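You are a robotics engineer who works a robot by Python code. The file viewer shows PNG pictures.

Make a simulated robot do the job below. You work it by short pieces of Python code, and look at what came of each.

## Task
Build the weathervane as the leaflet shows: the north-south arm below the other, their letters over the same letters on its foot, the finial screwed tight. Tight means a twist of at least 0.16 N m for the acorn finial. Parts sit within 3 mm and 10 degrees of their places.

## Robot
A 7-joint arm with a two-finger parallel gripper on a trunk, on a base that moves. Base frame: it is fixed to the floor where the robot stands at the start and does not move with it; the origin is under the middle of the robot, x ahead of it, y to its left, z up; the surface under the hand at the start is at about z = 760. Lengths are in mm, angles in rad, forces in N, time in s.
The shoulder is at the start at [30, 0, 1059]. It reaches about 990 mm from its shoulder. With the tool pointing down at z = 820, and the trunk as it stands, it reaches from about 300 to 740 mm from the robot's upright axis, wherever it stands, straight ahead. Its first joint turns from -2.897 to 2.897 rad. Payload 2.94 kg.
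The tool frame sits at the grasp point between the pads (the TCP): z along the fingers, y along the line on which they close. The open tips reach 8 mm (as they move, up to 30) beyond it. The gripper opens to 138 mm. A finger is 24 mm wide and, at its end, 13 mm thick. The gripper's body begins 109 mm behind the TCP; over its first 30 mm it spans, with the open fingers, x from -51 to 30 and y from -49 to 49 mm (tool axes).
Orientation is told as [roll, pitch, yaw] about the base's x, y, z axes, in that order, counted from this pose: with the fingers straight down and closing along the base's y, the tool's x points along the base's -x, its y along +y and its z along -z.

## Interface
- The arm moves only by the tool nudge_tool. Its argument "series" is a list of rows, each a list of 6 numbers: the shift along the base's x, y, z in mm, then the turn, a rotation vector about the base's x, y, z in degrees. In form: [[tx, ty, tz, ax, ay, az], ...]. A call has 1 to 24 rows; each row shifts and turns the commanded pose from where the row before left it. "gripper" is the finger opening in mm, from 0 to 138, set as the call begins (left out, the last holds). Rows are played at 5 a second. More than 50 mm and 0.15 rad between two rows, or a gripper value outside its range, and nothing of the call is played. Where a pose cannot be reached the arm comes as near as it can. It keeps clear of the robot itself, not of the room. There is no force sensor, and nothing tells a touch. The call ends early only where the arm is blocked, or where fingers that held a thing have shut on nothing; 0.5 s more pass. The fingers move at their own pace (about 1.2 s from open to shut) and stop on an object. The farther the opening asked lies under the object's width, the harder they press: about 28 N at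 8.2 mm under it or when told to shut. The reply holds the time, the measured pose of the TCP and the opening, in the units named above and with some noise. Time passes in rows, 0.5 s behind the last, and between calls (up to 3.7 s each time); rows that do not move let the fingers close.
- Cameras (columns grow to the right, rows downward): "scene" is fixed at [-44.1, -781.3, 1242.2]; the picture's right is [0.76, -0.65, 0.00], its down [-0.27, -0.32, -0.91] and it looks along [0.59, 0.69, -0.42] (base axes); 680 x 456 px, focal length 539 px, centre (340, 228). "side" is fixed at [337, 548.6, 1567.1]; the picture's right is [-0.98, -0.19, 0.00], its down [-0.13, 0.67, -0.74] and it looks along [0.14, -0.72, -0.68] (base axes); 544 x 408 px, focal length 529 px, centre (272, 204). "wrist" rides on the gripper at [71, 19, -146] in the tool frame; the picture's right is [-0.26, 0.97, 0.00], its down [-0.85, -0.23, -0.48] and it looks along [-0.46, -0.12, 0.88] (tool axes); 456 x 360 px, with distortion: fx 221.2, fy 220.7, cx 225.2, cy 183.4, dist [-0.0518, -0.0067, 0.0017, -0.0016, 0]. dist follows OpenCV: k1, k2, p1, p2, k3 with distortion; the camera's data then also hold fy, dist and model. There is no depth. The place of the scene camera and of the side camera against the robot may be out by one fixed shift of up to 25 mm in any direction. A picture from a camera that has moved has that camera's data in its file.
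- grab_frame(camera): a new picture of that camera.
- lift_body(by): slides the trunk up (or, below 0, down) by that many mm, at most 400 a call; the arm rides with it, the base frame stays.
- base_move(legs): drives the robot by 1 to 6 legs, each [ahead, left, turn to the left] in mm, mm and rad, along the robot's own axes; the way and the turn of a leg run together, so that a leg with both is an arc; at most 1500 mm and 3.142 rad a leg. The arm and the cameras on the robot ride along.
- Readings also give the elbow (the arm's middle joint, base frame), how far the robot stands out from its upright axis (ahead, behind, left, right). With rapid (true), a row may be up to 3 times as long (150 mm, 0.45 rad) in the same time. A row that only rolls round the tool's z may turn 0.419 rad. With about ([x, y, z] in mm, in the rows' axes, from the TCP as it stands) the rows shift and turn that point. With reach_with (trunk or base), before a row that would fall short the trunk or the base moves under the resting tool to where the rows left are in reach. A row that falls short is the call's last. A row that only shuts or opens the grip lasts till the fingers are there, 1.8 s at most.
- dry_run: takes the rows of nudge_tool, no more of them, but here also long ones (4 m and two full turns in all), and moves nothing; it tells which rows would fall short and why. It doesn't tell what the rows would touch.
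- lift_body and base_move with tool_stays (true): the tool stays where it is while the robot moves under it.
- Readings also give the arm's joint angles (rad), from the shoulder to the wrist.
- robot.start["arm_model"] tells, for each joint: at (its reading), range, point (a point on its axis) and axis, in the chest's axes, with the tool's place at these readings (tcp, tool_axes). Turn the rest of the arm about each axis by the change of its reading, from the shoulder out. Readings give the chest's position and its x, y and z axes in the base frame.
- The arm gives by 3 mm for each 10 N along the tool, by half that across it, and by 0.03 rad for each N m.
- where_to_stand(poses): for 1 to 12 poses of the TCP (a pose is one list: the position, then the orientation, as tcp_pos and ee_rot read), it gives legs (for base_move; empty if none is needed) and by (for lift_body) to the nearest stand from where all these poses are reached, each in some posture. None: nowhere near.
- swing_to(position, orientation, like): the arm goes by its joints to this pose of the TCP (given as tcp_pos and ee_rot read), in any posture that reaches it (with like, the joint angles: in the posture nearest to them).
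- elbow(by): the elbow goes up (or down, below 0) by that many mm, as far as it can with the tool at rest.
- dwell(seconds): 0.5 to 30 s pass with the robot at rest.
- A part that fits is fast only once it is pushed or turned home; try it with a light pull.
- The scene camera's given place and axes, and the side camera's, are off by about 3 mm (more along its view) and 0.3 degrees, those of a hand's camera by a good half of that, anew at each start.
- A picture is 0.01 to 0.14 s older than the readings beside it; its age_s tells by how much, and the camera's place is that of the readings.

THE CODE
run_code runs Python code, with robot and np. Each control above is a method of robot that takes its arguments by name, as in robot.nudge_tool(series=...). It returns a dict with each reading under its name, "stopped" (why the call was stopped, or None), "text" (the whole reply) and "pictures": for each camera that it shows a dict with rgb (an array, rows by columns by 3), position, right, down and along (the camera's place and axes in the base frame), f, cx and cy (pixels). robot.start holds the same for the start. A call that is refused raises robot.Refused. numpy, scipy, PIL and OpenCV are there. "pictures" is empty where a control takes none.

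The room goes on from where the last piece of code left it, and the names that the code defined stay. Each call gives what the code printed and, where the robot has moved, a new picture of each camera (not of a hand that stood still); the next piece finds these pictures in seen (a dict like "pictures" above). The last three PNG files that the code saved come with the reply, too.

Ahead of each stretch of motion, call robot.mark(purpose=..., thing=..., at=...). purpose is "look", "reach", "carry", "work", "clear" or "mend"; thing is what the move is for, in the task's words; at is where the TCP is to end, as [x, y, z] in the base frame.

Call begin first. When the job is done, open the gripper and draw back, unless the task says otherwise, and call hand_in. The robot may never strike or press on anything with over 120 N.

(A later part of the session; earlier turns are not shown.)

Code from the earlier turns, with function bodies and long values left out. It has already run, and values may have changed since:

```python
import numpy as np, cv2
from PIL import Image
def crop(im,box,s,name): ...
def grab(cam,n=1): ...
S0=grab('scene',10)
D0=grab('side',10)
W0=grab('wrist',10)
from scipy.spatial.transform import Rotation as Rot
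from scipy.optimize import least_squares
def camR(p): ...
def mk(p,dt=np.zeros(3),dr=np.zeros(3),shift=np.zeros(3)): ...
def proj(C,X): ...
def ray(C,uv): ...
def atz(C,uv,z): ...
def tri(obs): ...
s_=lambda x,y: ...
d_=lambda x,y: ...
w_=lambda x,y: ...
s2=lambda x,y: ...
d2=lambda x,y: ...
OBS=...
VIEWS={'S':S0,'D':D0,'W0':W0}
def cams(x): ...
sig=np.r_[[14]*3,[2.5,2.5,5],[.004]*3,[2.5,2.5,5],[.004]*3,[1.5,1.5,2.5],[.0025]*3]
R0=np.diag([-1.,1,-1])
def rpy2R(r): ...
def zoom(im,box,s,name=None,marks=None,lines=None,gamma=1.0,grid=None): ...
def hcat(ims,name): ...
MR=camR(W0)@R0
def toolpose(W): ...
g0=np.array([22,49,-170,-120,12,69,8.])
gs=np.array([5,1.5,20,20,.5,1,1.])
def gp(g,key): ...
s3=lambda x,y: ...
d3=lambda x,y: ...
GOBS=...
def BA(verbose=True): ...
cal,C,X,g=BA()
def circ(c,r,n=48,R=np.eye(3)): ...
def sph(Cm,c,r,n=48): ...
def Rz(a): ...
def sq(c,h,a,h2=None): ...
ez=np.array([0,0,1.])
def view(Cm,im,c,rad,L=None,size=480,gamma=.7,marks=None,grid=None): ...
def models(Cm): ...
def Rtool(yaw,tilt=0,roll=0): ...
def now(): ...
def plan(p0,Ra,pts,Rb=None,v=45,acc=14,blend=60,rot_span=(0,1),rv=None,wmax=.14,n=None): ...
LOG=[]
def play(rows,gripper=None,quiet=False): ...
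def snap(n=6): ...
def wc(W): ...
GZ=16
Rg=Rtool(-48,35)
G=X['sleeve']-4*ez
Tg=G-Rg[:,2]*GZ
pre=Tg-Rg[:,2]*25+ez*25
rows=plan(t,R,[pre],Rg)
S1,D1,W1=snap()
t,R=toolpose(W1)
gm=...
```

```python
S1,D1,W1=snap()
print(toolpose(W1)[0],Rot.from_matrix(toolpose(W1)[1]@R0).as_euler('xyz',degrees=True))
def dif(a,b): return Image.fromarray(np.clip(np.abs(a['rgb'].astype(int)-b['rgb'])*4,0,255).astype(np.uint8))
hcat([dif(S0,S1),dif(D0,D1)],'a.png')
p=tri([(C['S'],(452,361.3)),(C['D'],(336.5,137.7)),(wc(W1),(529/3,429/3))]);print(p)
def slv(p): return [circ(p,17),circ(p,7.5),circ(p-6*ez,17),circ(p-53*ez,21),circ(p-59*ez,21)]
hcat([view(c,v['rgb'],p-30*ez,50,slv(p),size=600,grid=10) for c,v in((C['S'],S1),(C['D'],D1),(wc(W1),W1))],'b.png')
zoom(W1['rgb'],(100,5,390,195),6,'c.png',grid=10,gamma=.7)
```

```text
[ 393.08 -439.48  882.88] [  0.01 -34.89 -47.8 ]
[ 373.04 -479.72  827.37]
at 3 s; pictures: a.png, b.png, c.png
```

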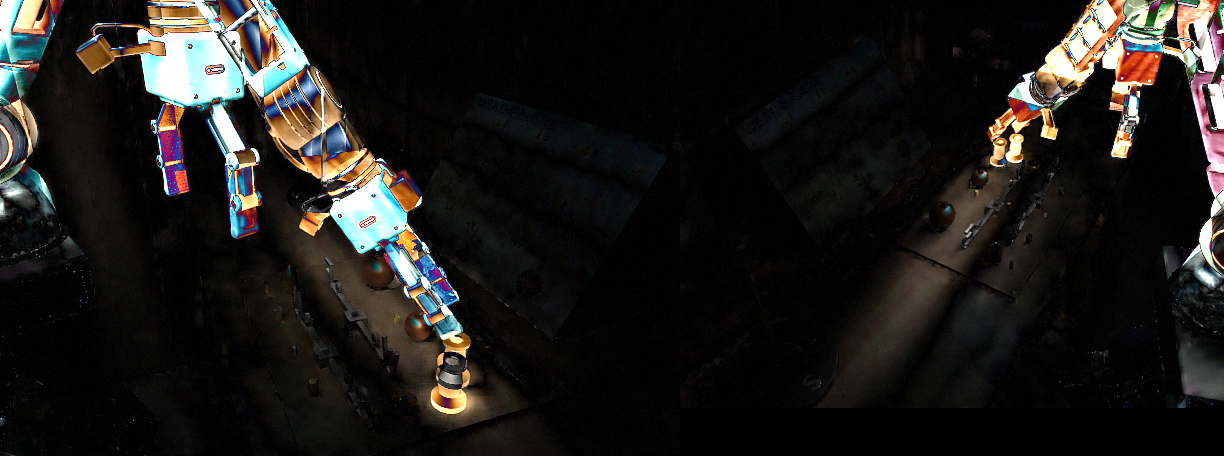

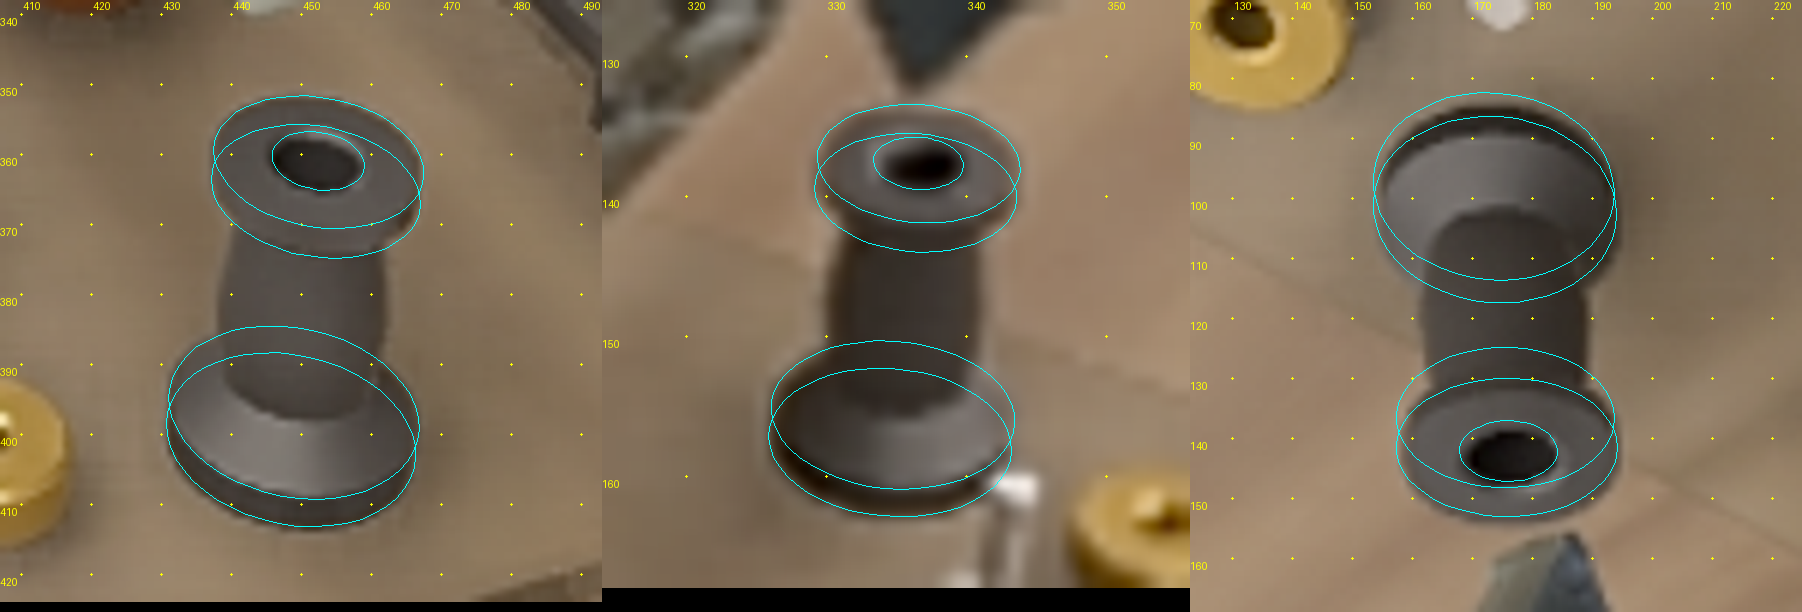

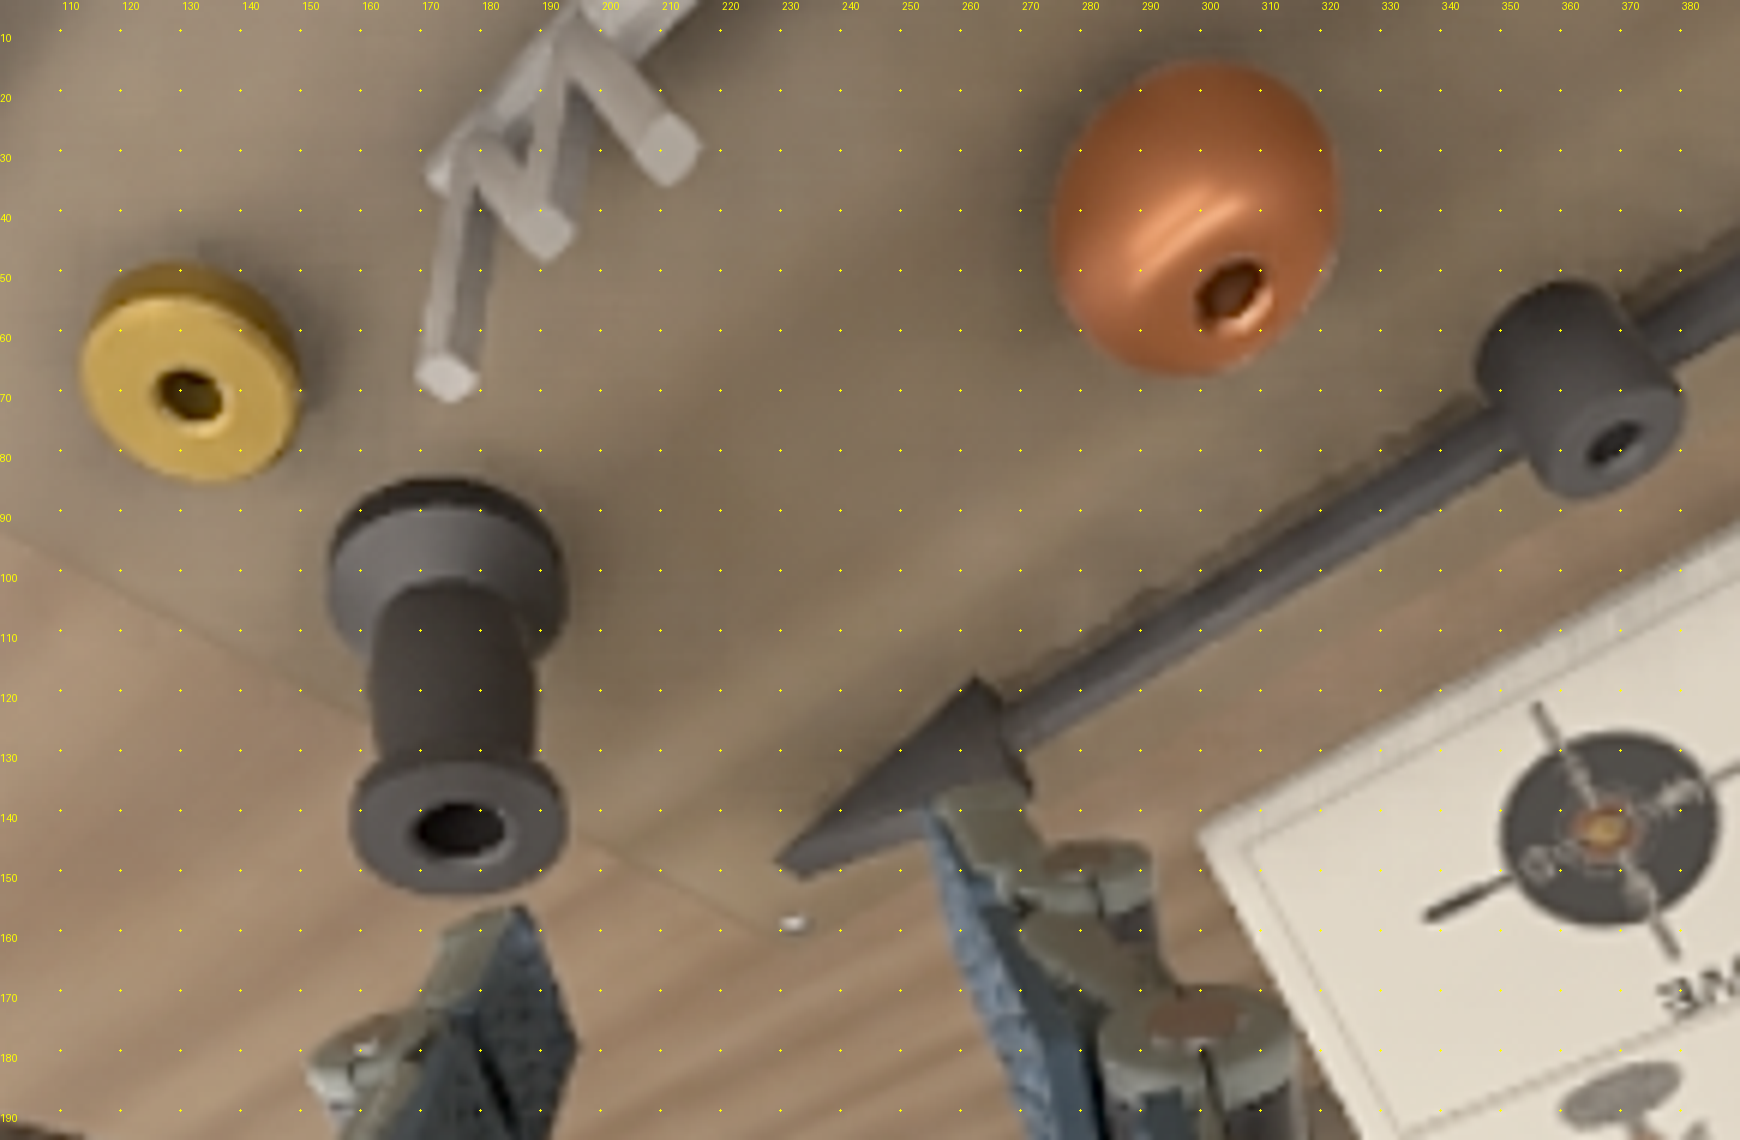

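```python
VIEWS['W1']=W1
OBS['collar']['W1']=(131.8,71.2); OBS['small']['W1']=(298.8,42.5); OBS['arrow']['W1']=(369.3,78.5); OBS['C']['W1']=(232.3,158.8)
OBS['sleeve2']={'S':(452.2,361.0),'D':(336.5,137.6),'W1':(176.5,143.2)}
OBS['leafc']={'S':(554.5,339.3),'D':(250.3,145.0),'W1':(299.5,144.7)}
del OBS['leafc']
g0=np.r_[g0[:7],28,29.5]; gs=np.r_[gs[:7],1,1]
_gp=gp
def gp(g,key):
    t,sx,sy=key[:3]
    if t=='tip56': return np.array([sx*g[4],sy*g[7],g[8]])
    return _gp(g,key)
s4=lambda x,y:(294+x/5,140+y/5)
GOBS+=[('W1','S',('su',1,-1),s4(229,378),.4),('W1','S',('su',-1,-1),s4(396,278),.4),('W1','S',('sl',1,-1),s4(343,534),.4),('W1','S',('sl',-1,-1),s4(511,439),.4),
('W1','W1',('tip56',1,-1),(187,155.5),.8),('W1','W1',('tip56',-1,-1),(196.5,179.5),.8),('W1','W1',('tip56',1,1),(253.7,138.8),.8),('W1','S',('tip56',-1,1),s4(826,804),.8)]
cal,C,X,g=BA()
```

```text
cost 19.942734326441013 shift [ -3.97   1.72 -11.35] [2.3  2.74 2.57]
[-0.28  0.12 -0.81  0.16  0.54 -0.02  0.05  1.04 -1.41 -0.04 -0.04 -0.99  0.12 -0.67 -0.3   1.04  0.54 -0.09  1.14  0.46  1.15]
g [  21.06   47.9  -166.18 -123.87   12.03   69.85    7.63   28.68   28.96]
A [333.58 -71.25 767.39] [0.9  1.1  0.85] {'S': [0.1, -0.3], 'D': [0.2, -0.0]}
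B [ 634.91 -183.01  767.44] [1.19 0.99 0.85] {'S': [0.1, -0.2], 'D': [-0.0, -0.0], 'W0': [-0.0, -0.3]}
C [ 495.74 -559.63  767.48] [0.7  0.71 0.81] {'S': [0.1, 0.1], 'D': [0.0, -0.4], 'W0': [0.3, -0.3], 'W1': [0.1, -0.1]}
Dd [ 194.42 -448.92  767.45] [0.62 0.88 0.85] {'D': [-0.0, 0.1], 'W0': [-0.0, -0.0]}
big [ 501.52 -226.82  792.96] [0.95 0.86 0.99] {'S': [-0.1, -0.2], 'D': [-0.2, 0.1], 'W0': [-0.4, -0.1]}
small [ 442.65 -368.01  785.66] [0.66 0.56 0.88] {'S': [-0.0, -0.2], 'D': [-0.2, 0.1], 'W0': [-0.1, -0.1], 'W1': [-0.1, -0.0]}
sleeve [ 409.91 -457.2   827.64] [0.67 0.61 0.84] {'S': [-0.1, 0.1], 'D': [-0.0, 0.1], 'W0': [-0.0, 0.4]}
collar [ 325.33 -453.36  779.84] [0.45 0.52 0.78] {'S': [0.2, 0.0], 'D': [0.0, -0.3], 'W0': [0.0, 0.4], 'W1': [-0.1, -0.3]}
NS [ 309.92 -325.32  784.23] [0.63 0.63 0.94] {'S': [0.0, 0.1], 'D': [0.3, 0.0], 'W0': [0.1, 0.3]}
EW [ 395.82 -287.63  783.89] [0.74 0.7  0.95] {'S': [-0.1, 0.1], 'D': [0.0, -0.0], 'W0': [0.0, 0.2]}
arrow [ 528.19 -357.08  797.46] [0.88 0.66 0.85] {'S': [-0.1, 0.2], 'D': [0.1, 0.2], 'W0': [0.2, 0.3], 'W1': [-0.0, 0.2]}
fin [ 378.77 -147.53  814.48] [0.81 0.84 0.96] {'S': [0.0, -0.1], 'D': [-0.0, 0.0], 'W0': [-0.1, -0.1]}
rod [ 691.5   152.27 1017.26] [1.61 1.51 1.22] {'S': [-0.1, 0.2], 'D': [-0.2, -0.1]}
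sq [691.57 152.28 926.07] [1.61 1.5  1.35] {'S': [-0.3, 0.2], 'D': [-0.0, -0.2]}
lN [752.23 130.34 775.08] [1.78 1.43 1.59] {'S': [-0.1, 0.1], 'D': [-0.1, -0.1]}
lE [669.77  92.84 775.76] [1.56 1.37 1.46] {'S': [-0.1, 0.0], 'D': [-0.0, -0.0]}
lS [631.78 174.76 774.61] [1.59 1.44 1.55] {'S': [-0.0, 0.0], 'D': [-0.0, -0.0]}
lW [713.3  214.29 777.54] [1.84 1.52 1.76] {'S': [0.5, -0.3], 'D': [0.2, 0.2]}
sleeve2 [ 373.3  -480.27  827.7 ] [0.44 0.55 0.69] {'S': [-0.0, 0.1], 'D': [0.1, 0.2], 'W1': [0.1, 0.1]}
[('W0', 'S', [0.1, -0.1]), ('W0', 'S', [-0.0, 0.0]), ('W0', 'S', [0.2, 0.0]), ('W0', 'S', [-0.1, -0.0]), ('W0', 'D', [0.0, 0.5]), ('W0', 'D', [0.0, -0.2]), ('W0', 'D', [-0.0, 0.1]), ('W0', 'D', [-0.0, -0.1]), ('W0', 'S', [0.3, 0.1]), ('W0', 'S', [0.0, 0.1]), ('W0', 'D', [-0.2, 0.1]), ('W0', 'W0', [-0.3, 0.5]), ('W0', 'W0', [0.3, -0.1]), ('W0', 'W0', [-0.1, -0.0]), ('W0', 'W0', [0.1, -0.0]), ('W1', 'S', [-0.1, 0.1]), ('W1', 'S', [0.2, -0.2]), ('W1', 'S', [-0.0, 0.1]), ('W1', 'S', [-0.0, -0.0]), ('W1', 'W1', [0.6, -0.3]), ('W1', 'W1', [0.1, -0.1]), ('W1', 'W1', [0.1, -0.6]), ('W1', 'S', [-0.1, -0.3])]
at 3 s; pictures: none, as the robot has not moved
```

```python
G=X['sleeve2']-4*ez; Tg=G-Rg[:,2]*15
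t,R=now()
rows=plan(t,R,[Tg-Rg[:,2]*15+ez*20,Tg],Rg,v=22,acc=9,blend=15)
robot.mark(purpose='reach',thing='black sleeve',at=Tg.round(1).tolist())
r=play(rows); print(Tg)
S2,D2,W2=snap()
def slv(p,R=np.eye(3)): 
    z=R[:,2]; return [circ(p,17,R=R),circ(p,7.5,R=R),circ(p-6*z,17,R=R),circ(p-54*z,21,R=R),circ(p-59*z,21,R=R)]
def tri_view(S,D,W,c,rad,L,name,size=600,marks=None,grid=10,gamma=.7):
    hcat([view(cm,v['rgb'],c,rad,L(cm) if callable(L) else L,size=size,grid=grid,marks=marks,gamma=gamma) for cm,v in((C['S'],S),(C['D'],D),(wc(W),W))],name)
tri_view(S2,D2,W2,X['sleeve2']-20*ez,60,slv(X['sleeve2']),'a.png')
```

```text
rows 5 t 4.0 tcp [369.4, -472.9, 835.3] cam-tcp [ 371.01 -473.83  835.43] rpy [ -0.11 -35.18 -48.07] [ -0.07 -35.26 -47.97] w 55.6 q [0.663, 0.604, -0.387, 2.051, 1.957, 0.281, -1.965] chest [-0.3, 0.1, 1058.6]
[ 367.55 -473.88  835.98]
at 4 s; pictures: scene, wrist, side, a.png
```

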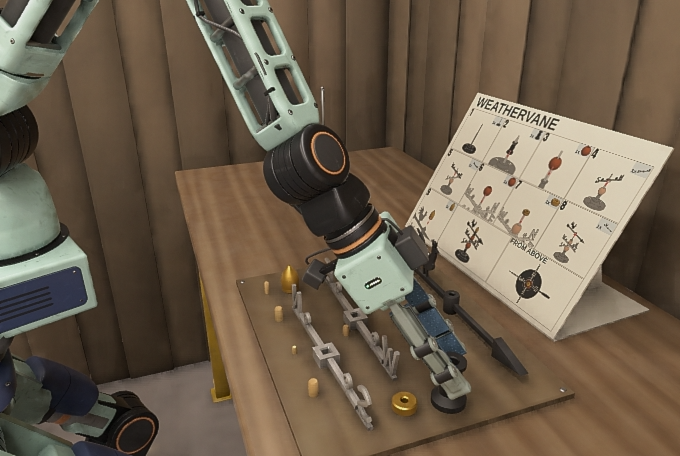

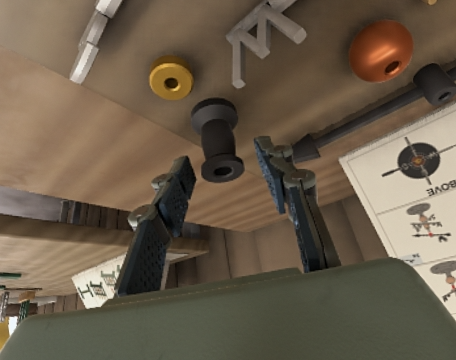

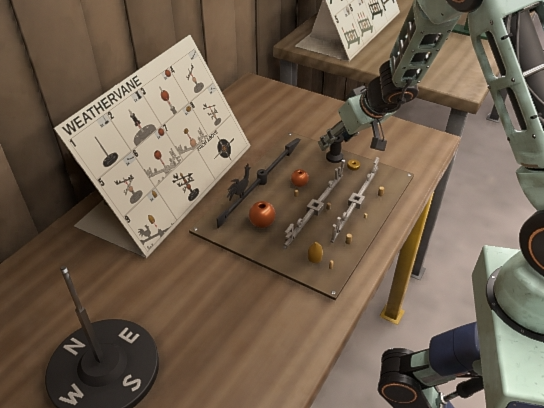

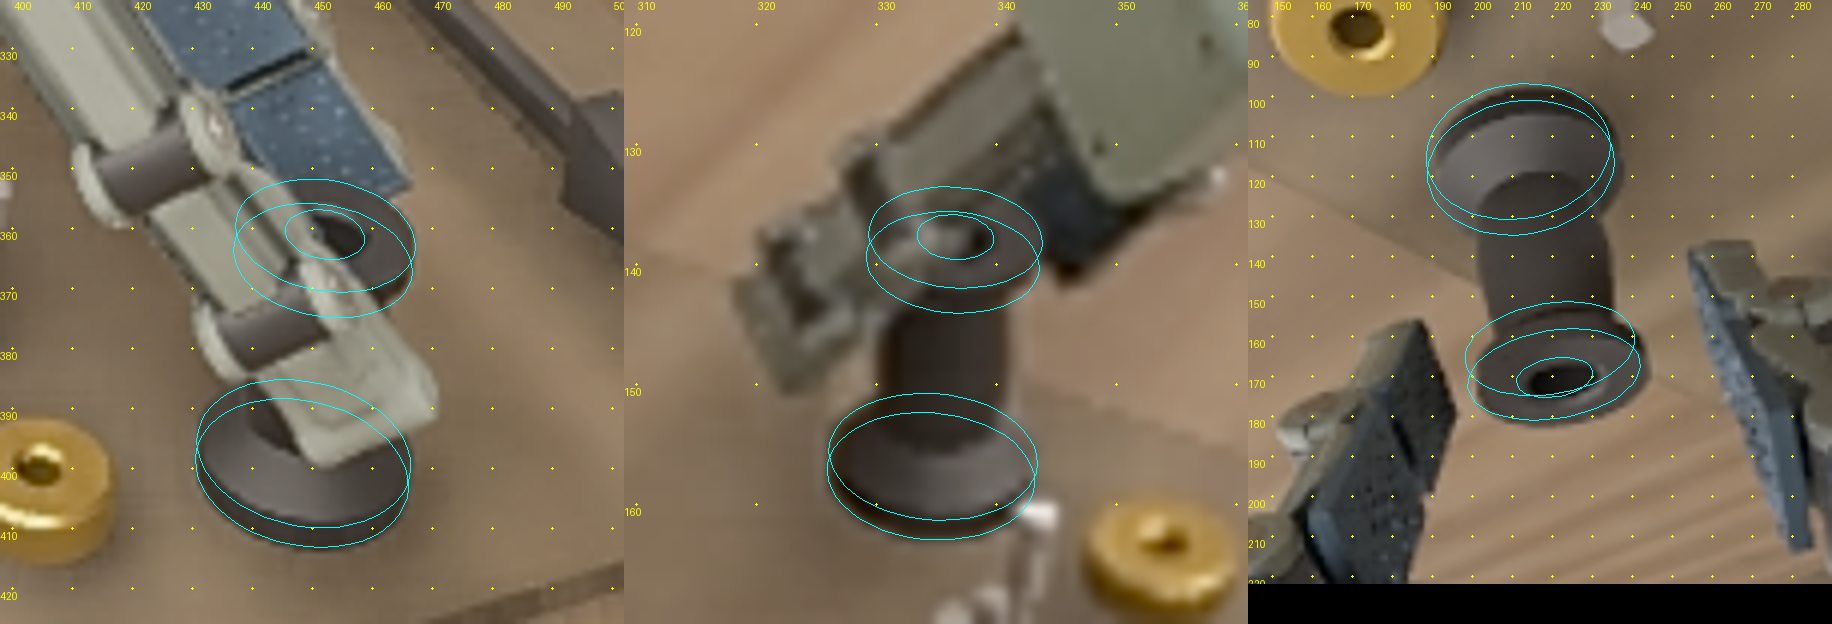

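```python
for (tp,er),W in zip([(robot.start['tcp_pos'],robot.start['ee_rot'])]+[l[:2] for l in LOG],[W0,W1,W2]):
    Rr=rpy2R(er); print(Rr.T@(W['position']-np.array(tp)), Rot.from_matrix(camR(W)@Rr@MR.T).as_rotvec()*1000)
print(r['text'])
print(r['pictures'].keys())
if 'wrist' in r['pictures']: print(r['pictures']['wrist']['position'],W2['position'])
print(seen['wrist']['position'])
```

```text
[  71.95   18.85 -147.01] [1.23 0.62 0.33]
[  69.24   18.32 -145.86] [ 1.25 -3.01 -0.02]
[  69.82   19.2  -145.42] [ 0.9  -2.62  0.25]
time: 4.0
tcp_pos: [369.4, -472.9, 835.3]
ee_rot: [-0.002, -0.614, -0.839]
width: 55.6
joint angles: [0.663, 0.604, -0.387, 2.051, 1.957, 0.281, -1.965]
elbow: [204.6, -150.0, 1335.0]
joints allow a turn about the tool's z of: [5.934, -2.094]
trunk travel left (down, up): [-279.0, 175.0]
robot x, y, heading: [1.5, 1.9, 0.0]
stands out: [417.0, 283.0, 283.0, 520.0]
chest position: [-0.3, 0.1, 1058.6]
chest axes: [[1.0, 0.0, 0.0], [0.0, 1.0, -0.0001], [0.0, 0.0001, 1.0]]
dict_keys([])
[ 289.8 -355.1  913.9]
at 4 s; pictures: none, as the robot has not moved
```

```python
AM=robot.start['arm_model']
def fk(q,chest=(-0.3,0.1,1058.6),axes=np.eye(3)):
    R=np.eye(3);t=np.zeros(3)
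    for qi,a0,p,ax in zip(q,AM['at'],AM['point'],AM['axis']):
        ax=np.array(ax)/np.linalg.norm(ax);Ri=Rot.from_rotvec(ax*(qi-a0)).as_matrix();p=np.array(p)
        t=t+R@(p-Ri@p);R=R@Ri
    A=np.array(axes).T
    return A@(R@np.array(AM['tcp'])+t)+chest,A@R@np.array(AM['tool_axes']).T
eul=lambda R:Rot.from_matrix(R@R0).as_euler('xyz',degrees=True)
for tp,er,q,W in [(robot.start['tcp_pos'],robot.start['ee_rot'],robot.start['joint angles'],W0)]+[(l[0],l[1],l[4],W) for l,W in zip(LOG,[W1,W2])]:
    a,b=fk(q);c,d=toolpose(W);print('fk',a,eul(b),'cam',c,eul(d),'read',np.array(tp),np.degrees(er))
t,R=toolpose(W2)
gm=[t+R@gp(g,(a,b,c)) for a in('su','sl','tip56') for b in(1,-1) for c in (1,-1)]
hcat([view(C['S'],S2['rgb'],t-R[:,2]*140-R[:,1]*48,45,marks=gm,size=800,gamma=1,grid=10),view(C['D'],D2['rgb'],t-R[:,2]*140+R[:,1]*48,45,marks=gm,size=800,gamma=1,grid=10)],'b.png')
zoom(W2['rgb'],(130,5,456,195),5,'c.png',grid=10,gamma=.7,marks=[proj(wc(W2),X[k]) for k in ['sleeve2','small','collar','C','arrow']])
```

```text
fk [ 186.   -283.84 1012.55] [ 0.03  0.09 -0.02] cam [ 186.5 -283.8 1012.9] [0. 0. 0.] read [ 187.2 -283.5 1012.2] [0.06 0.06 0.  ]
fk [ 391.72 -438.58  882.89] [  0.05 -34.79 -48.06] cam [ 393.08 -439.48  882.88] [  0.01 -34.89 -47.8 ] read [ 391.9 -437.8  882. ] [ -0.06 -34.78 -47.9 ]
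fk [ 369.35 -472.84  834.9 ] [ -0.06 -35.16 -48.07] cam [ 371.01 -473.83  835.43] [ -0.07 -35.26 -47.97] read [ 369.4 -472.9  835.3] [ -0.11 -35.18 -48.07]
at 4 s; pictures: b.png, c.png
```

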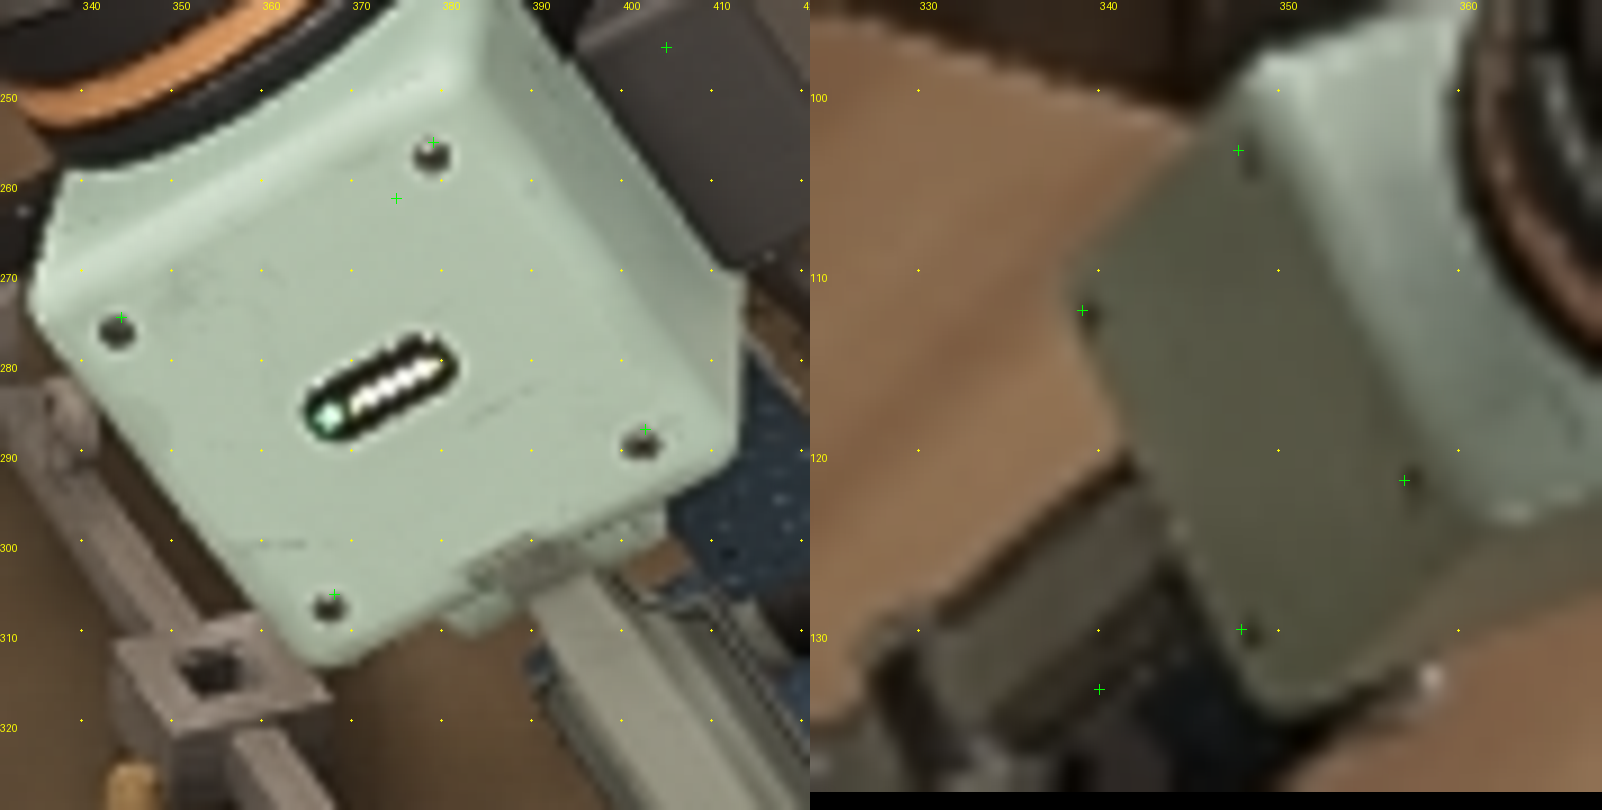

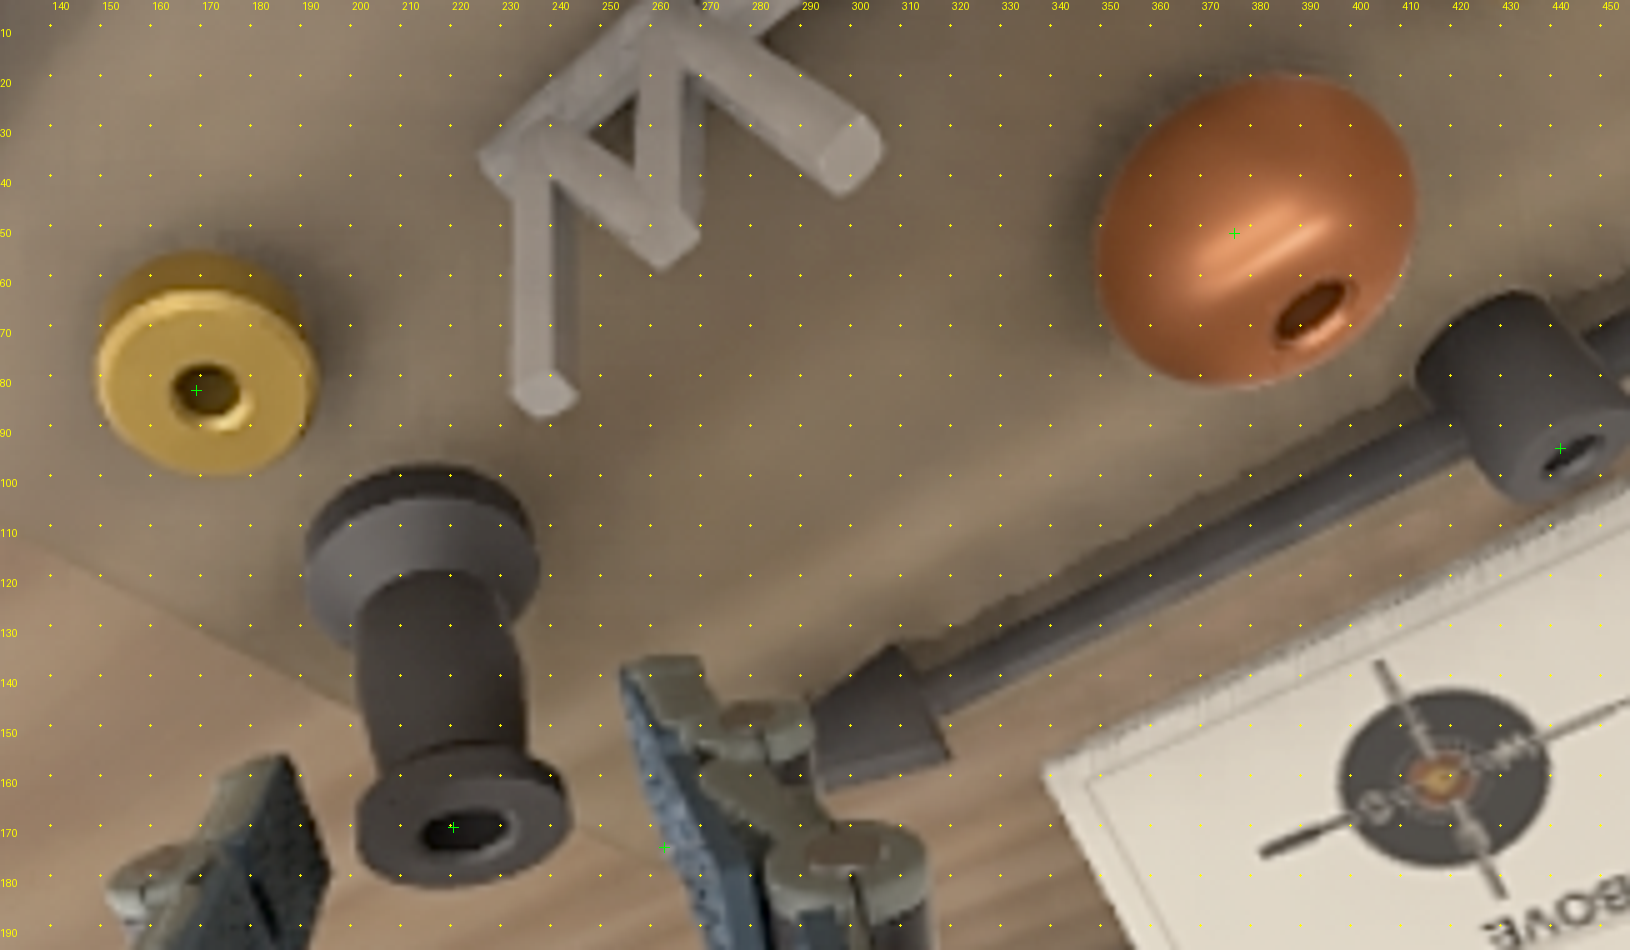

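```python
Mt=np.array([71.,19.,-146.])
LAST=r
def est(rr,W):
    a,b=fk(rr['joint angles'],rr['chest position'],rr['chest axes'])
    Rw=camR(W).T@MR; tw=np.array(W['position'])-Rw@Mt
    t=.45*a+.3*np.array(rr['tcp_pos'])+.25*tw
    return t,Rot.from_matrix([b,rpy2R(rr['ee_rot']),Rw]).mean([.45,.35,.2]).as_matrix()
def now(): return est(LAST,robot.grab_frame(camera='wrist')['pictures']['wrist'])
def fake(l): return {'tcp_pos':l[0],'ee_rot':l[1],'joint angles':l[4],'chest position':[-0.3,0.1,1058.6],'chest axes':np.eye(3)}
W0['pose']=est(robot.start,W0);W1['pose']=est(fake(LOG[0]),W1);W2['pose']=est(fake(LOG[1]),W2)
def toolpose(W): return W['pose']
def report(r):
    t,R=now(); a,b=fk(r['joint angles'],r['chest position'],r['chest axes'])
    print('t',r['time'],'est',t,eul(R),'read',r['tcp_pos'],'fk',a,'w',r['width'],'q',r['joint angles'],'chest',r['chest position'],'stop',r['stopped'])
def play(rows,gripper=None,quiet=False,**kw):
    global LAST
    rows=np.asarray(rows,float); k=int(np.ceil(len(rows)/24))
    if gripper is not None: kw['gripper']=gripper
    for ch in np.array_split(rows,k):
        r=robot.nudge_tool(series=np.round(ch,4).tolist(),**kw); LAST=r; LOG.append((ch,r))
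        if r['stopped']: print('STOPPED',r['text']); break
    if not quiet: print('rows',len(rows),end=' '); report(r)
    return r
def snap(n=6):
    S,D,W=grab('scene',n),grab('side',n),grab('wrist',n); W['pose']=est(LAST,W); return S,D,W
def wcam(t,R,x):
    Rc=MR@R.T
    return dict(c=t+R@Mt+Rc.T@x[15:18],R=Rot.from_rotvec(x[18:21]).as_matrix()@Rc,f=W0['f'],fy=W0['fy'],cx=W0['cx'],cy=W0['cy'],dist=W0['dist'])
def wc(W): return wcam(*W.get('fit',W['pose']),cal)
def BA(verbose=True):
    names=list(OBS); ng=len(g0); ws=[k for k in VIEWS if k[0]=='W']; n1=21+ng; n0=n1+6*len(ws)
    ps=np.tile([.7,.7,.7,.0015,.0015,.0015],len(ws))
    def un(p):
        x=p[:21]; C={'S':mk(S0,x[3:6],x[6:9],x[0:3]),'D':mk(D0,x[9:12],x[12:15],x[0:3])};TP={}
        for k,d in zip(ws,p[n1:n0].reshape(-1,6)):
            t,R=VIEWS[k]['pose'];TP[k]=(t+d[:3],Rot.from_rotvec(d[3:]).as_matrix()@R);C[k]=wcam(*TP[k],x)
        return C,TP
    C,TP=un(np.zeros(n0))
    X0=np.array([tri([(C[k],v) for k,v in OBS[n].items()]) for n in names])
    def f(p):
        C,TP=un(p); g=p[21:n1]; X=dict(zip(names,p[n0:].reshape(-1,3))); r=[p[:21]/sig,(g-g0)/gs,p[n1:n0]/ps]
        for n,x in X.items():
            for k,v in OBS[n].items(): r.append((proj(C[k],x)-v)/(0.45 if k[0]=='W' else .25))
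        for w,k,key,uv,s in GOBS:
            t,R=TP[w]; r.append((proj(C[k],t+R@gp(g,key))-uv)/s)
        zz=np.array([X[n][2] for n in ['A','B','C','Dd']]); r.append((zz-zz.mean())/.2)
        r.append((X['rod']-X['sq'])[:2]/.3)
        return np.concatenate(r)
    s=least_squares(f,np.r_[np.zeros(21),g0,0*ps,X0.ravel()],x_scale=np.r_[sig,np.ones(ng),ps,np.ones(X0.size)],loss='soft_l1',f_scale=2)
    sd=np.sqrt(np.diag(np.linalg.inv(s.jac.T@s.jac)))
    C,TP=un(s.x); X=dict(zip(names,s.x[n0:].reshape(-1,3))); g=s.x[21:n1]
    for k in ws: VIEWS[k]['fit']=TP[k]
    if verbose:
        print('cost',s.cost,'shift',s.x[:3],sd[:3]); print(s.x[:21]/sig); print('g',g); print('dpose',dict(zip(ws,s.x[n1:n0].reshape(-1,6)[:,:3])))
        for i,n in enumerate(names): print(n,X[n],sd[n0+3*i:n0+3+3*i],'maxres',round(max(np.abs(proj(C[k],X[n])-v).max() for k,v in OBS[n].items()),2))
        print('grip res',np.array([np.abs(proj(C[k],TP[w][0]+TP[w][1]@gp(g,key))-uv).max() for w,k,key,uv,_ in GOBS]))
    return s.x[:21],C,X,g
VIEWS['W2']=W2
w5=lambda x,y:(130+x/5,5+y/5)
OBS['collar']['W2']=w5(210,394);OBS['sleeve2']['W2']=w5(464,831);OBS['arrow']['W2']=w5(1574,455)
s5=lambda x,y:(331+x/9,240+y/9); d5=lambda x,y:(324+(x-810)/18,95+y/18)
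GOBS+=[('W2','S',('su',1,-1),s5(117,331),.4),('W2','S',('su',-1,-1),s5(431,154),.4),('W2','S',('sl',1,-1),s5(329,607),.4),('W2','S',('sl',-1,-1),s5(642,442),.4),
('W2','D',('su',-1,1),d5(1249,158),.5),('W2','D',('su',1,1),d5(1414,486),.5),('W2','D',('sl',-1,1),d5(1091,314),.5),('W2','D',('sl',1,1),d5(1251,635),.5)]
cal,C,X,g=BA()
t,R=W2['fit']; d=R.T@(X['sleeve2']-4*ez-t); print('flange in tool',d)
robot.mark(purpose='reach',thing='black sleeve',at=(t+R[:,1]*d[1]).round(1).tolist())
r=play([np.r_[R[:,1]*d[1],0,0,0],np.zeros(6),np.zeros(6)],gripper=20)
S3,D3,W3=snap()
tri_view(S3,D3,W3,X['sleeve2']-20*ez,60,slv(X['sleeve2']),'a.png')
```

```text
cost 23.0817302056142 shift [ -3.8    1.89 -12.06] [2.37 2.69 2.53]
[-0.27  0.13 -0.86 -0.03  0.5   0.5  -0.02  1.06 -1.5   0.04 -0.3  -0.56  0.2  -0.79 -0.27  0.9   0.51  0.24  1.07  0.03  1.16]
g [  21.01   47.68 -164.97 -122.87   11.99   69.54    7.95   28.54   29.1 ]
dpose {'W0': array([ 0.26, -0.15,  0.21]), 'W1': array([0.37, 0.27, 0.27]), 'W2': array([-0.67, -0.12, -0.47])}
A [333.53 -71.32 767.41] [0.91 1.17 1.05] maxres 0.15
B [ 633.79 -182.69  767.45] [1.3  1.11 1.06] maxres 0.38
C [ 495.01 -557.87  767.49] [0.96 0.91 1.04] maxres 0.31
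Dd [ 194.59 -448.14  767.47] [0.8  1.05 1.06] maxres 0.14
big [ 500.71 -226.71  792.98] [0.99 0.93 1.07] maxres 0.53
small [ 441.98 -367.26  785.83] [0.8  0.7  1.02] maxres 0.25
sleeve [ 409.46 -456.11  827.79] [0.77 0.72 0.96] maxres 0.44
collar [ 325.18 -452.07  780.02] [0.62 0.66 0.97] maxres 0.41
NS [ 309.98 -324.56  784.47] [0.7  0.72 1.03] maxres 0.37
EW [ 395.52 -287.05  784.11] [0.79 0.78 1.04] maxres 0.21
arrow [ 527.42 -356.31  797.88] [0.99 0.77 1.  ] maxres 0.47
fin [ 378.47 -147.5   814.48] [0.84 0.97 1.03] maxres 0.12
rod [ 690.52  151.52 1016.68] [1.66 1.77 1.21] maxres 0.13
sq [690.62 151.55 925.72] [1.67 1.76 1.29] maxres 0.28
lN [750.96 129.74 775.22] [1.86 1.72 1.52] maxres 0.08
lE [668.74  92.34 775.9 ] [1.61 1.61 1.41] maxres 0.06
lS [630.89 174.03 774.77] [1.62 1.75 1.49] maxres 0.04
lW [712.25 213.41 777.65] [1.89 1.89 1.66] maxres 0.54
sleeve2 [ 372.94 -479.03  827.66] [0.64 0.68 0.89] maxres 0.22
grip res [0.11 0.02 0.12 0.09 0.51 0.18 0.03 0.15 0.22 0.11 0.17 0.56 0.21 0.16 0.04 0.13 0.26 0.08 0.02 0.54 0.07 0.55 0.25 0.12 0.09 0.07 0.09 0.05 0.04 0.14 0.03]
flange in tool [ 0.7  -1.   13.08]
rows 3 t 5.2 est [ 367.98 -474.64  834.61] [ -0.16 -35.16 -47.99] read [367.0, -474.8, 834.4] fk [ 368.17 -474.08  834.36] w 33.2 q [0.667, 0.606, -0.387, 2.049, 1.951, 0.283, -1.963] chest [-0.3, 0.1, 1058.6] stop None
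at 5 s; pictures: scene, wrist, side, a.png
```

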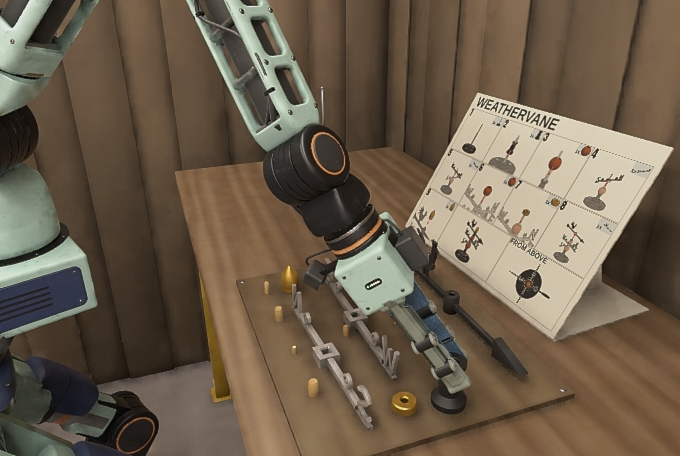

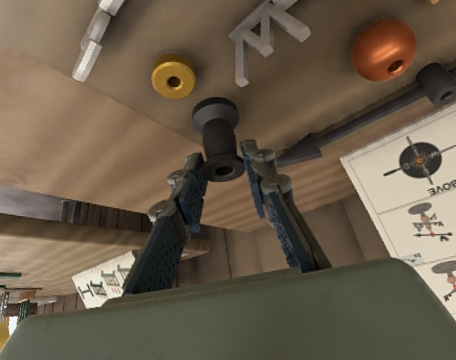

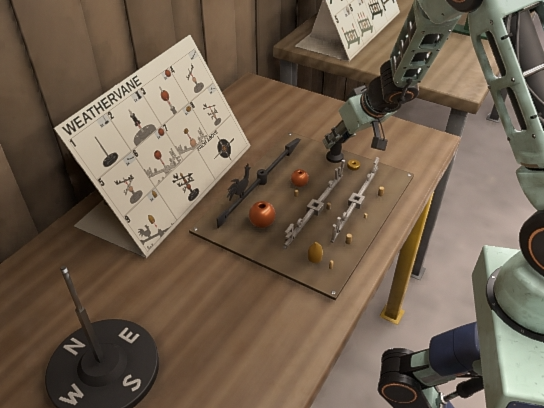

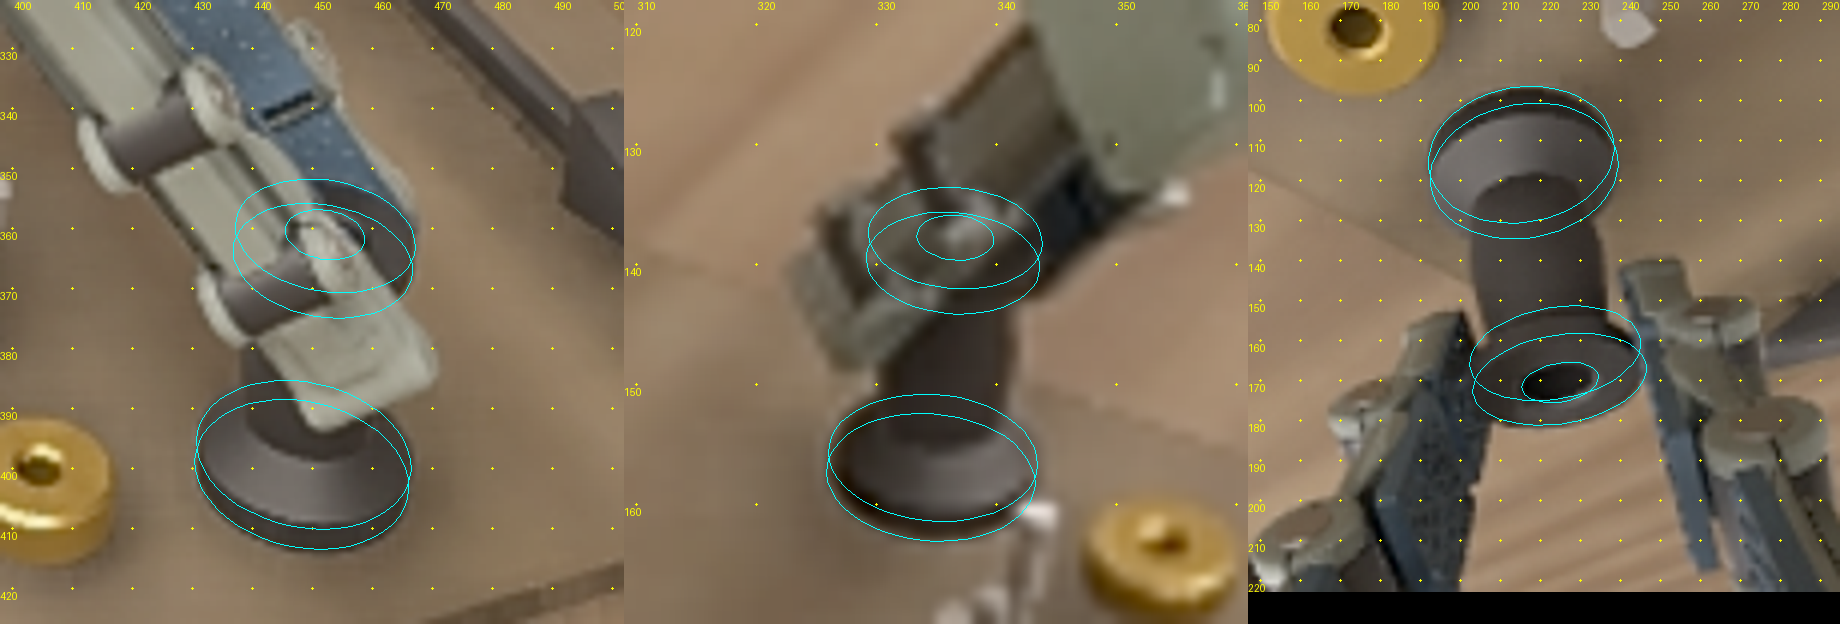

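```python
t,R=now(); h_top=R.T@(X['sleeve2']-t); h_up=R.T@ez; print(h_top); h_top[1]=0
Rp=Rz(60)@R
Tp=X['rod']+ez*(60+12)-Rp@h_top
rows=plan(t,R,[t+ez*130,Tp+np.array([-75,-170,15]),Tp],Rp,blend=[90,110],rot_span=(.08,.95),v=47)
dr=robot.dry_run(series=rows.tolist())['text'];print(len(rows),dr)
if 'every row' in dr:
    robot.mark(purpose='carry',thing='black sleeve',at=(np.r_[X['rod'][:2],848]-Rp@h_top).round(1).tolist())
    r=play(rows); print(Tp)
    S4,D4,W4=snap(); t,R=now()
    tri_view(S4,D4,W4,X['rod']+25*ez,65,slv(t+R@h_top)+[circ(X['rod'],4)],'a.png')
```

```text
[-1.38  0.78  9.47]
20 every row is in reach
rows 20 t 9.7 est [ 685.87  149.23 1094.17] [  0.37 -35.12  11.68] read [686.5, 148.9, 1094.6] fk [ 685.75  149.67 1093.41] w 33.2 q [-0.503, 0.417, -0.382, 1.449, 0.251, 0.698, -0.15] chest [-0.3, -0.0, 1058.7] stop None
[ 684.07  150.17 1095.63]
at 10 s; pictures: scene, wrist, side, a.png
```

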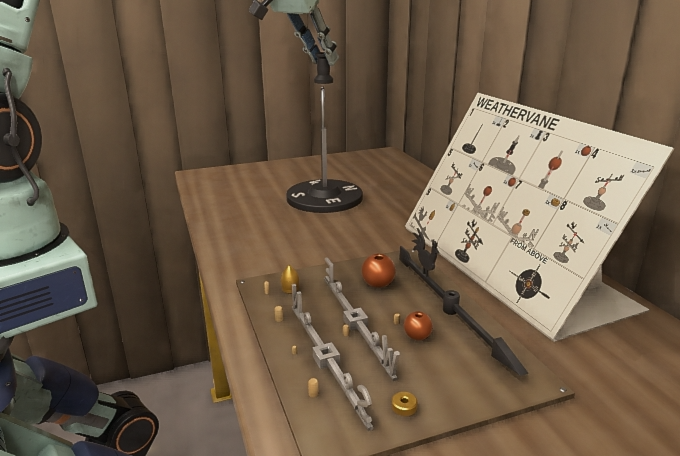

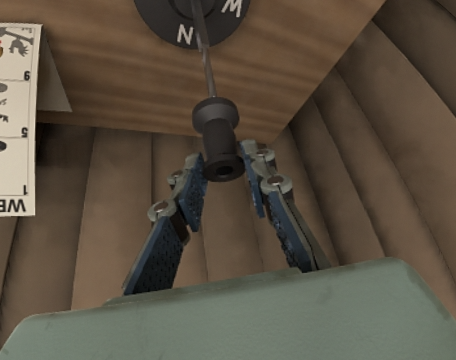

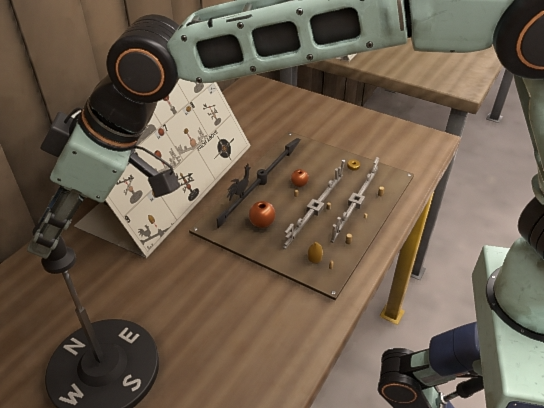

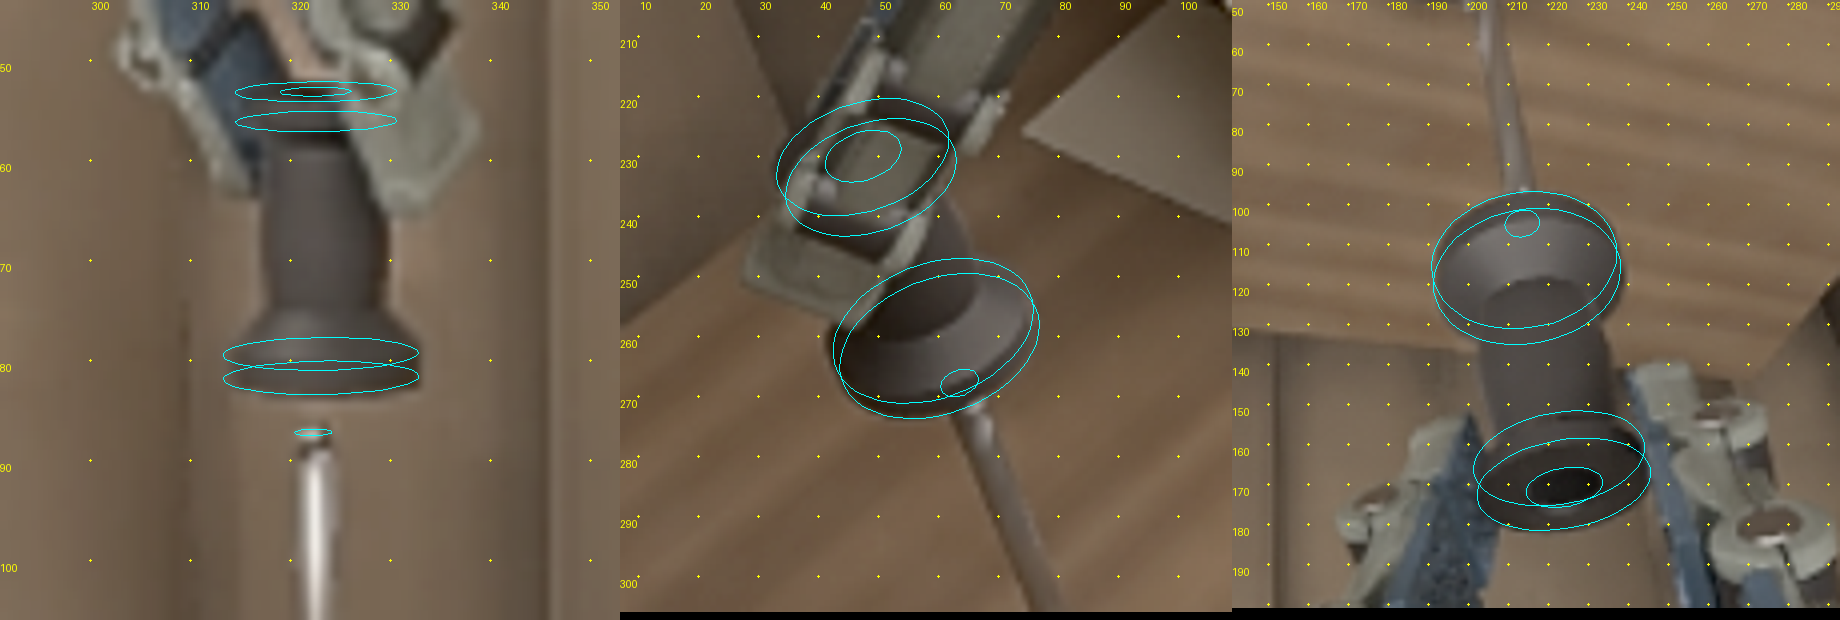

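```python
def cylsil(Cm,c0,c1,r):
    ax=(c1-c0)/np.linalg.norm(c1-c0); d=c0-Cm['c']; u=np.cross(ax,d);u/=np.linalg.norm(u)
    return [np.linspace(c0+s*r*u,c1+s*r*u,20) for s in(1,-1)]
def rodL(Cm,p=None,a=-20):
    p=X['rod'] if p is None else p
    at=lambda z:np.r_[p[:2],z]
    s1=sq(at(926),5,a);s0=sq(at(788),5,a)
    return cylsil(Cm,at(926),p,4)+[circ(p,4),s1,s0]+[np.array([u,v]) for u,v in zip(s0,s1)]+[circ(at(774),90,n=100),circ(at(760),90,n=100),circ(at(788),30),circ(at(774),39)]
hcat([zoom(S0['rgb'],(308,80,338,140),16,lines=[proj(C['S'],l) for l in rodL(C['S'])],gamma=.7,grid=10),zoom(S0['rgb'],(308,80,338,140),16,gamma=.7),zoom(D0['rgb'],(52,260,97,325),15,lines=[proj(C['D'],l) for l in rodL(C['D'])],gamma=.6,grid=10)],'a.png')
hcat([zoom(S0['rgb'],(280,160,370,220),9,lines=[proj(C['S'],l) for l in rodL(C['S'])],gamma=.7,grid=10),zoom(D0['rgb'],(40,305,170,408),7,lines=[proj(C['D'],l) for l in rodL(C['D'])],gamma=.6,grid=10)],'b.png')
zoom(W4['rgb'],(125,0,265,125),9,'c.png',lines=[proj(wc(W4),l) for l in rodL(wc(W4))],gamma=.6,grid=10,marks=[proj(wc(W4),X[k]) for k in ('lN','lW')])
```

```text
at 10 s; pictures: a.png, b.png, c.png
```

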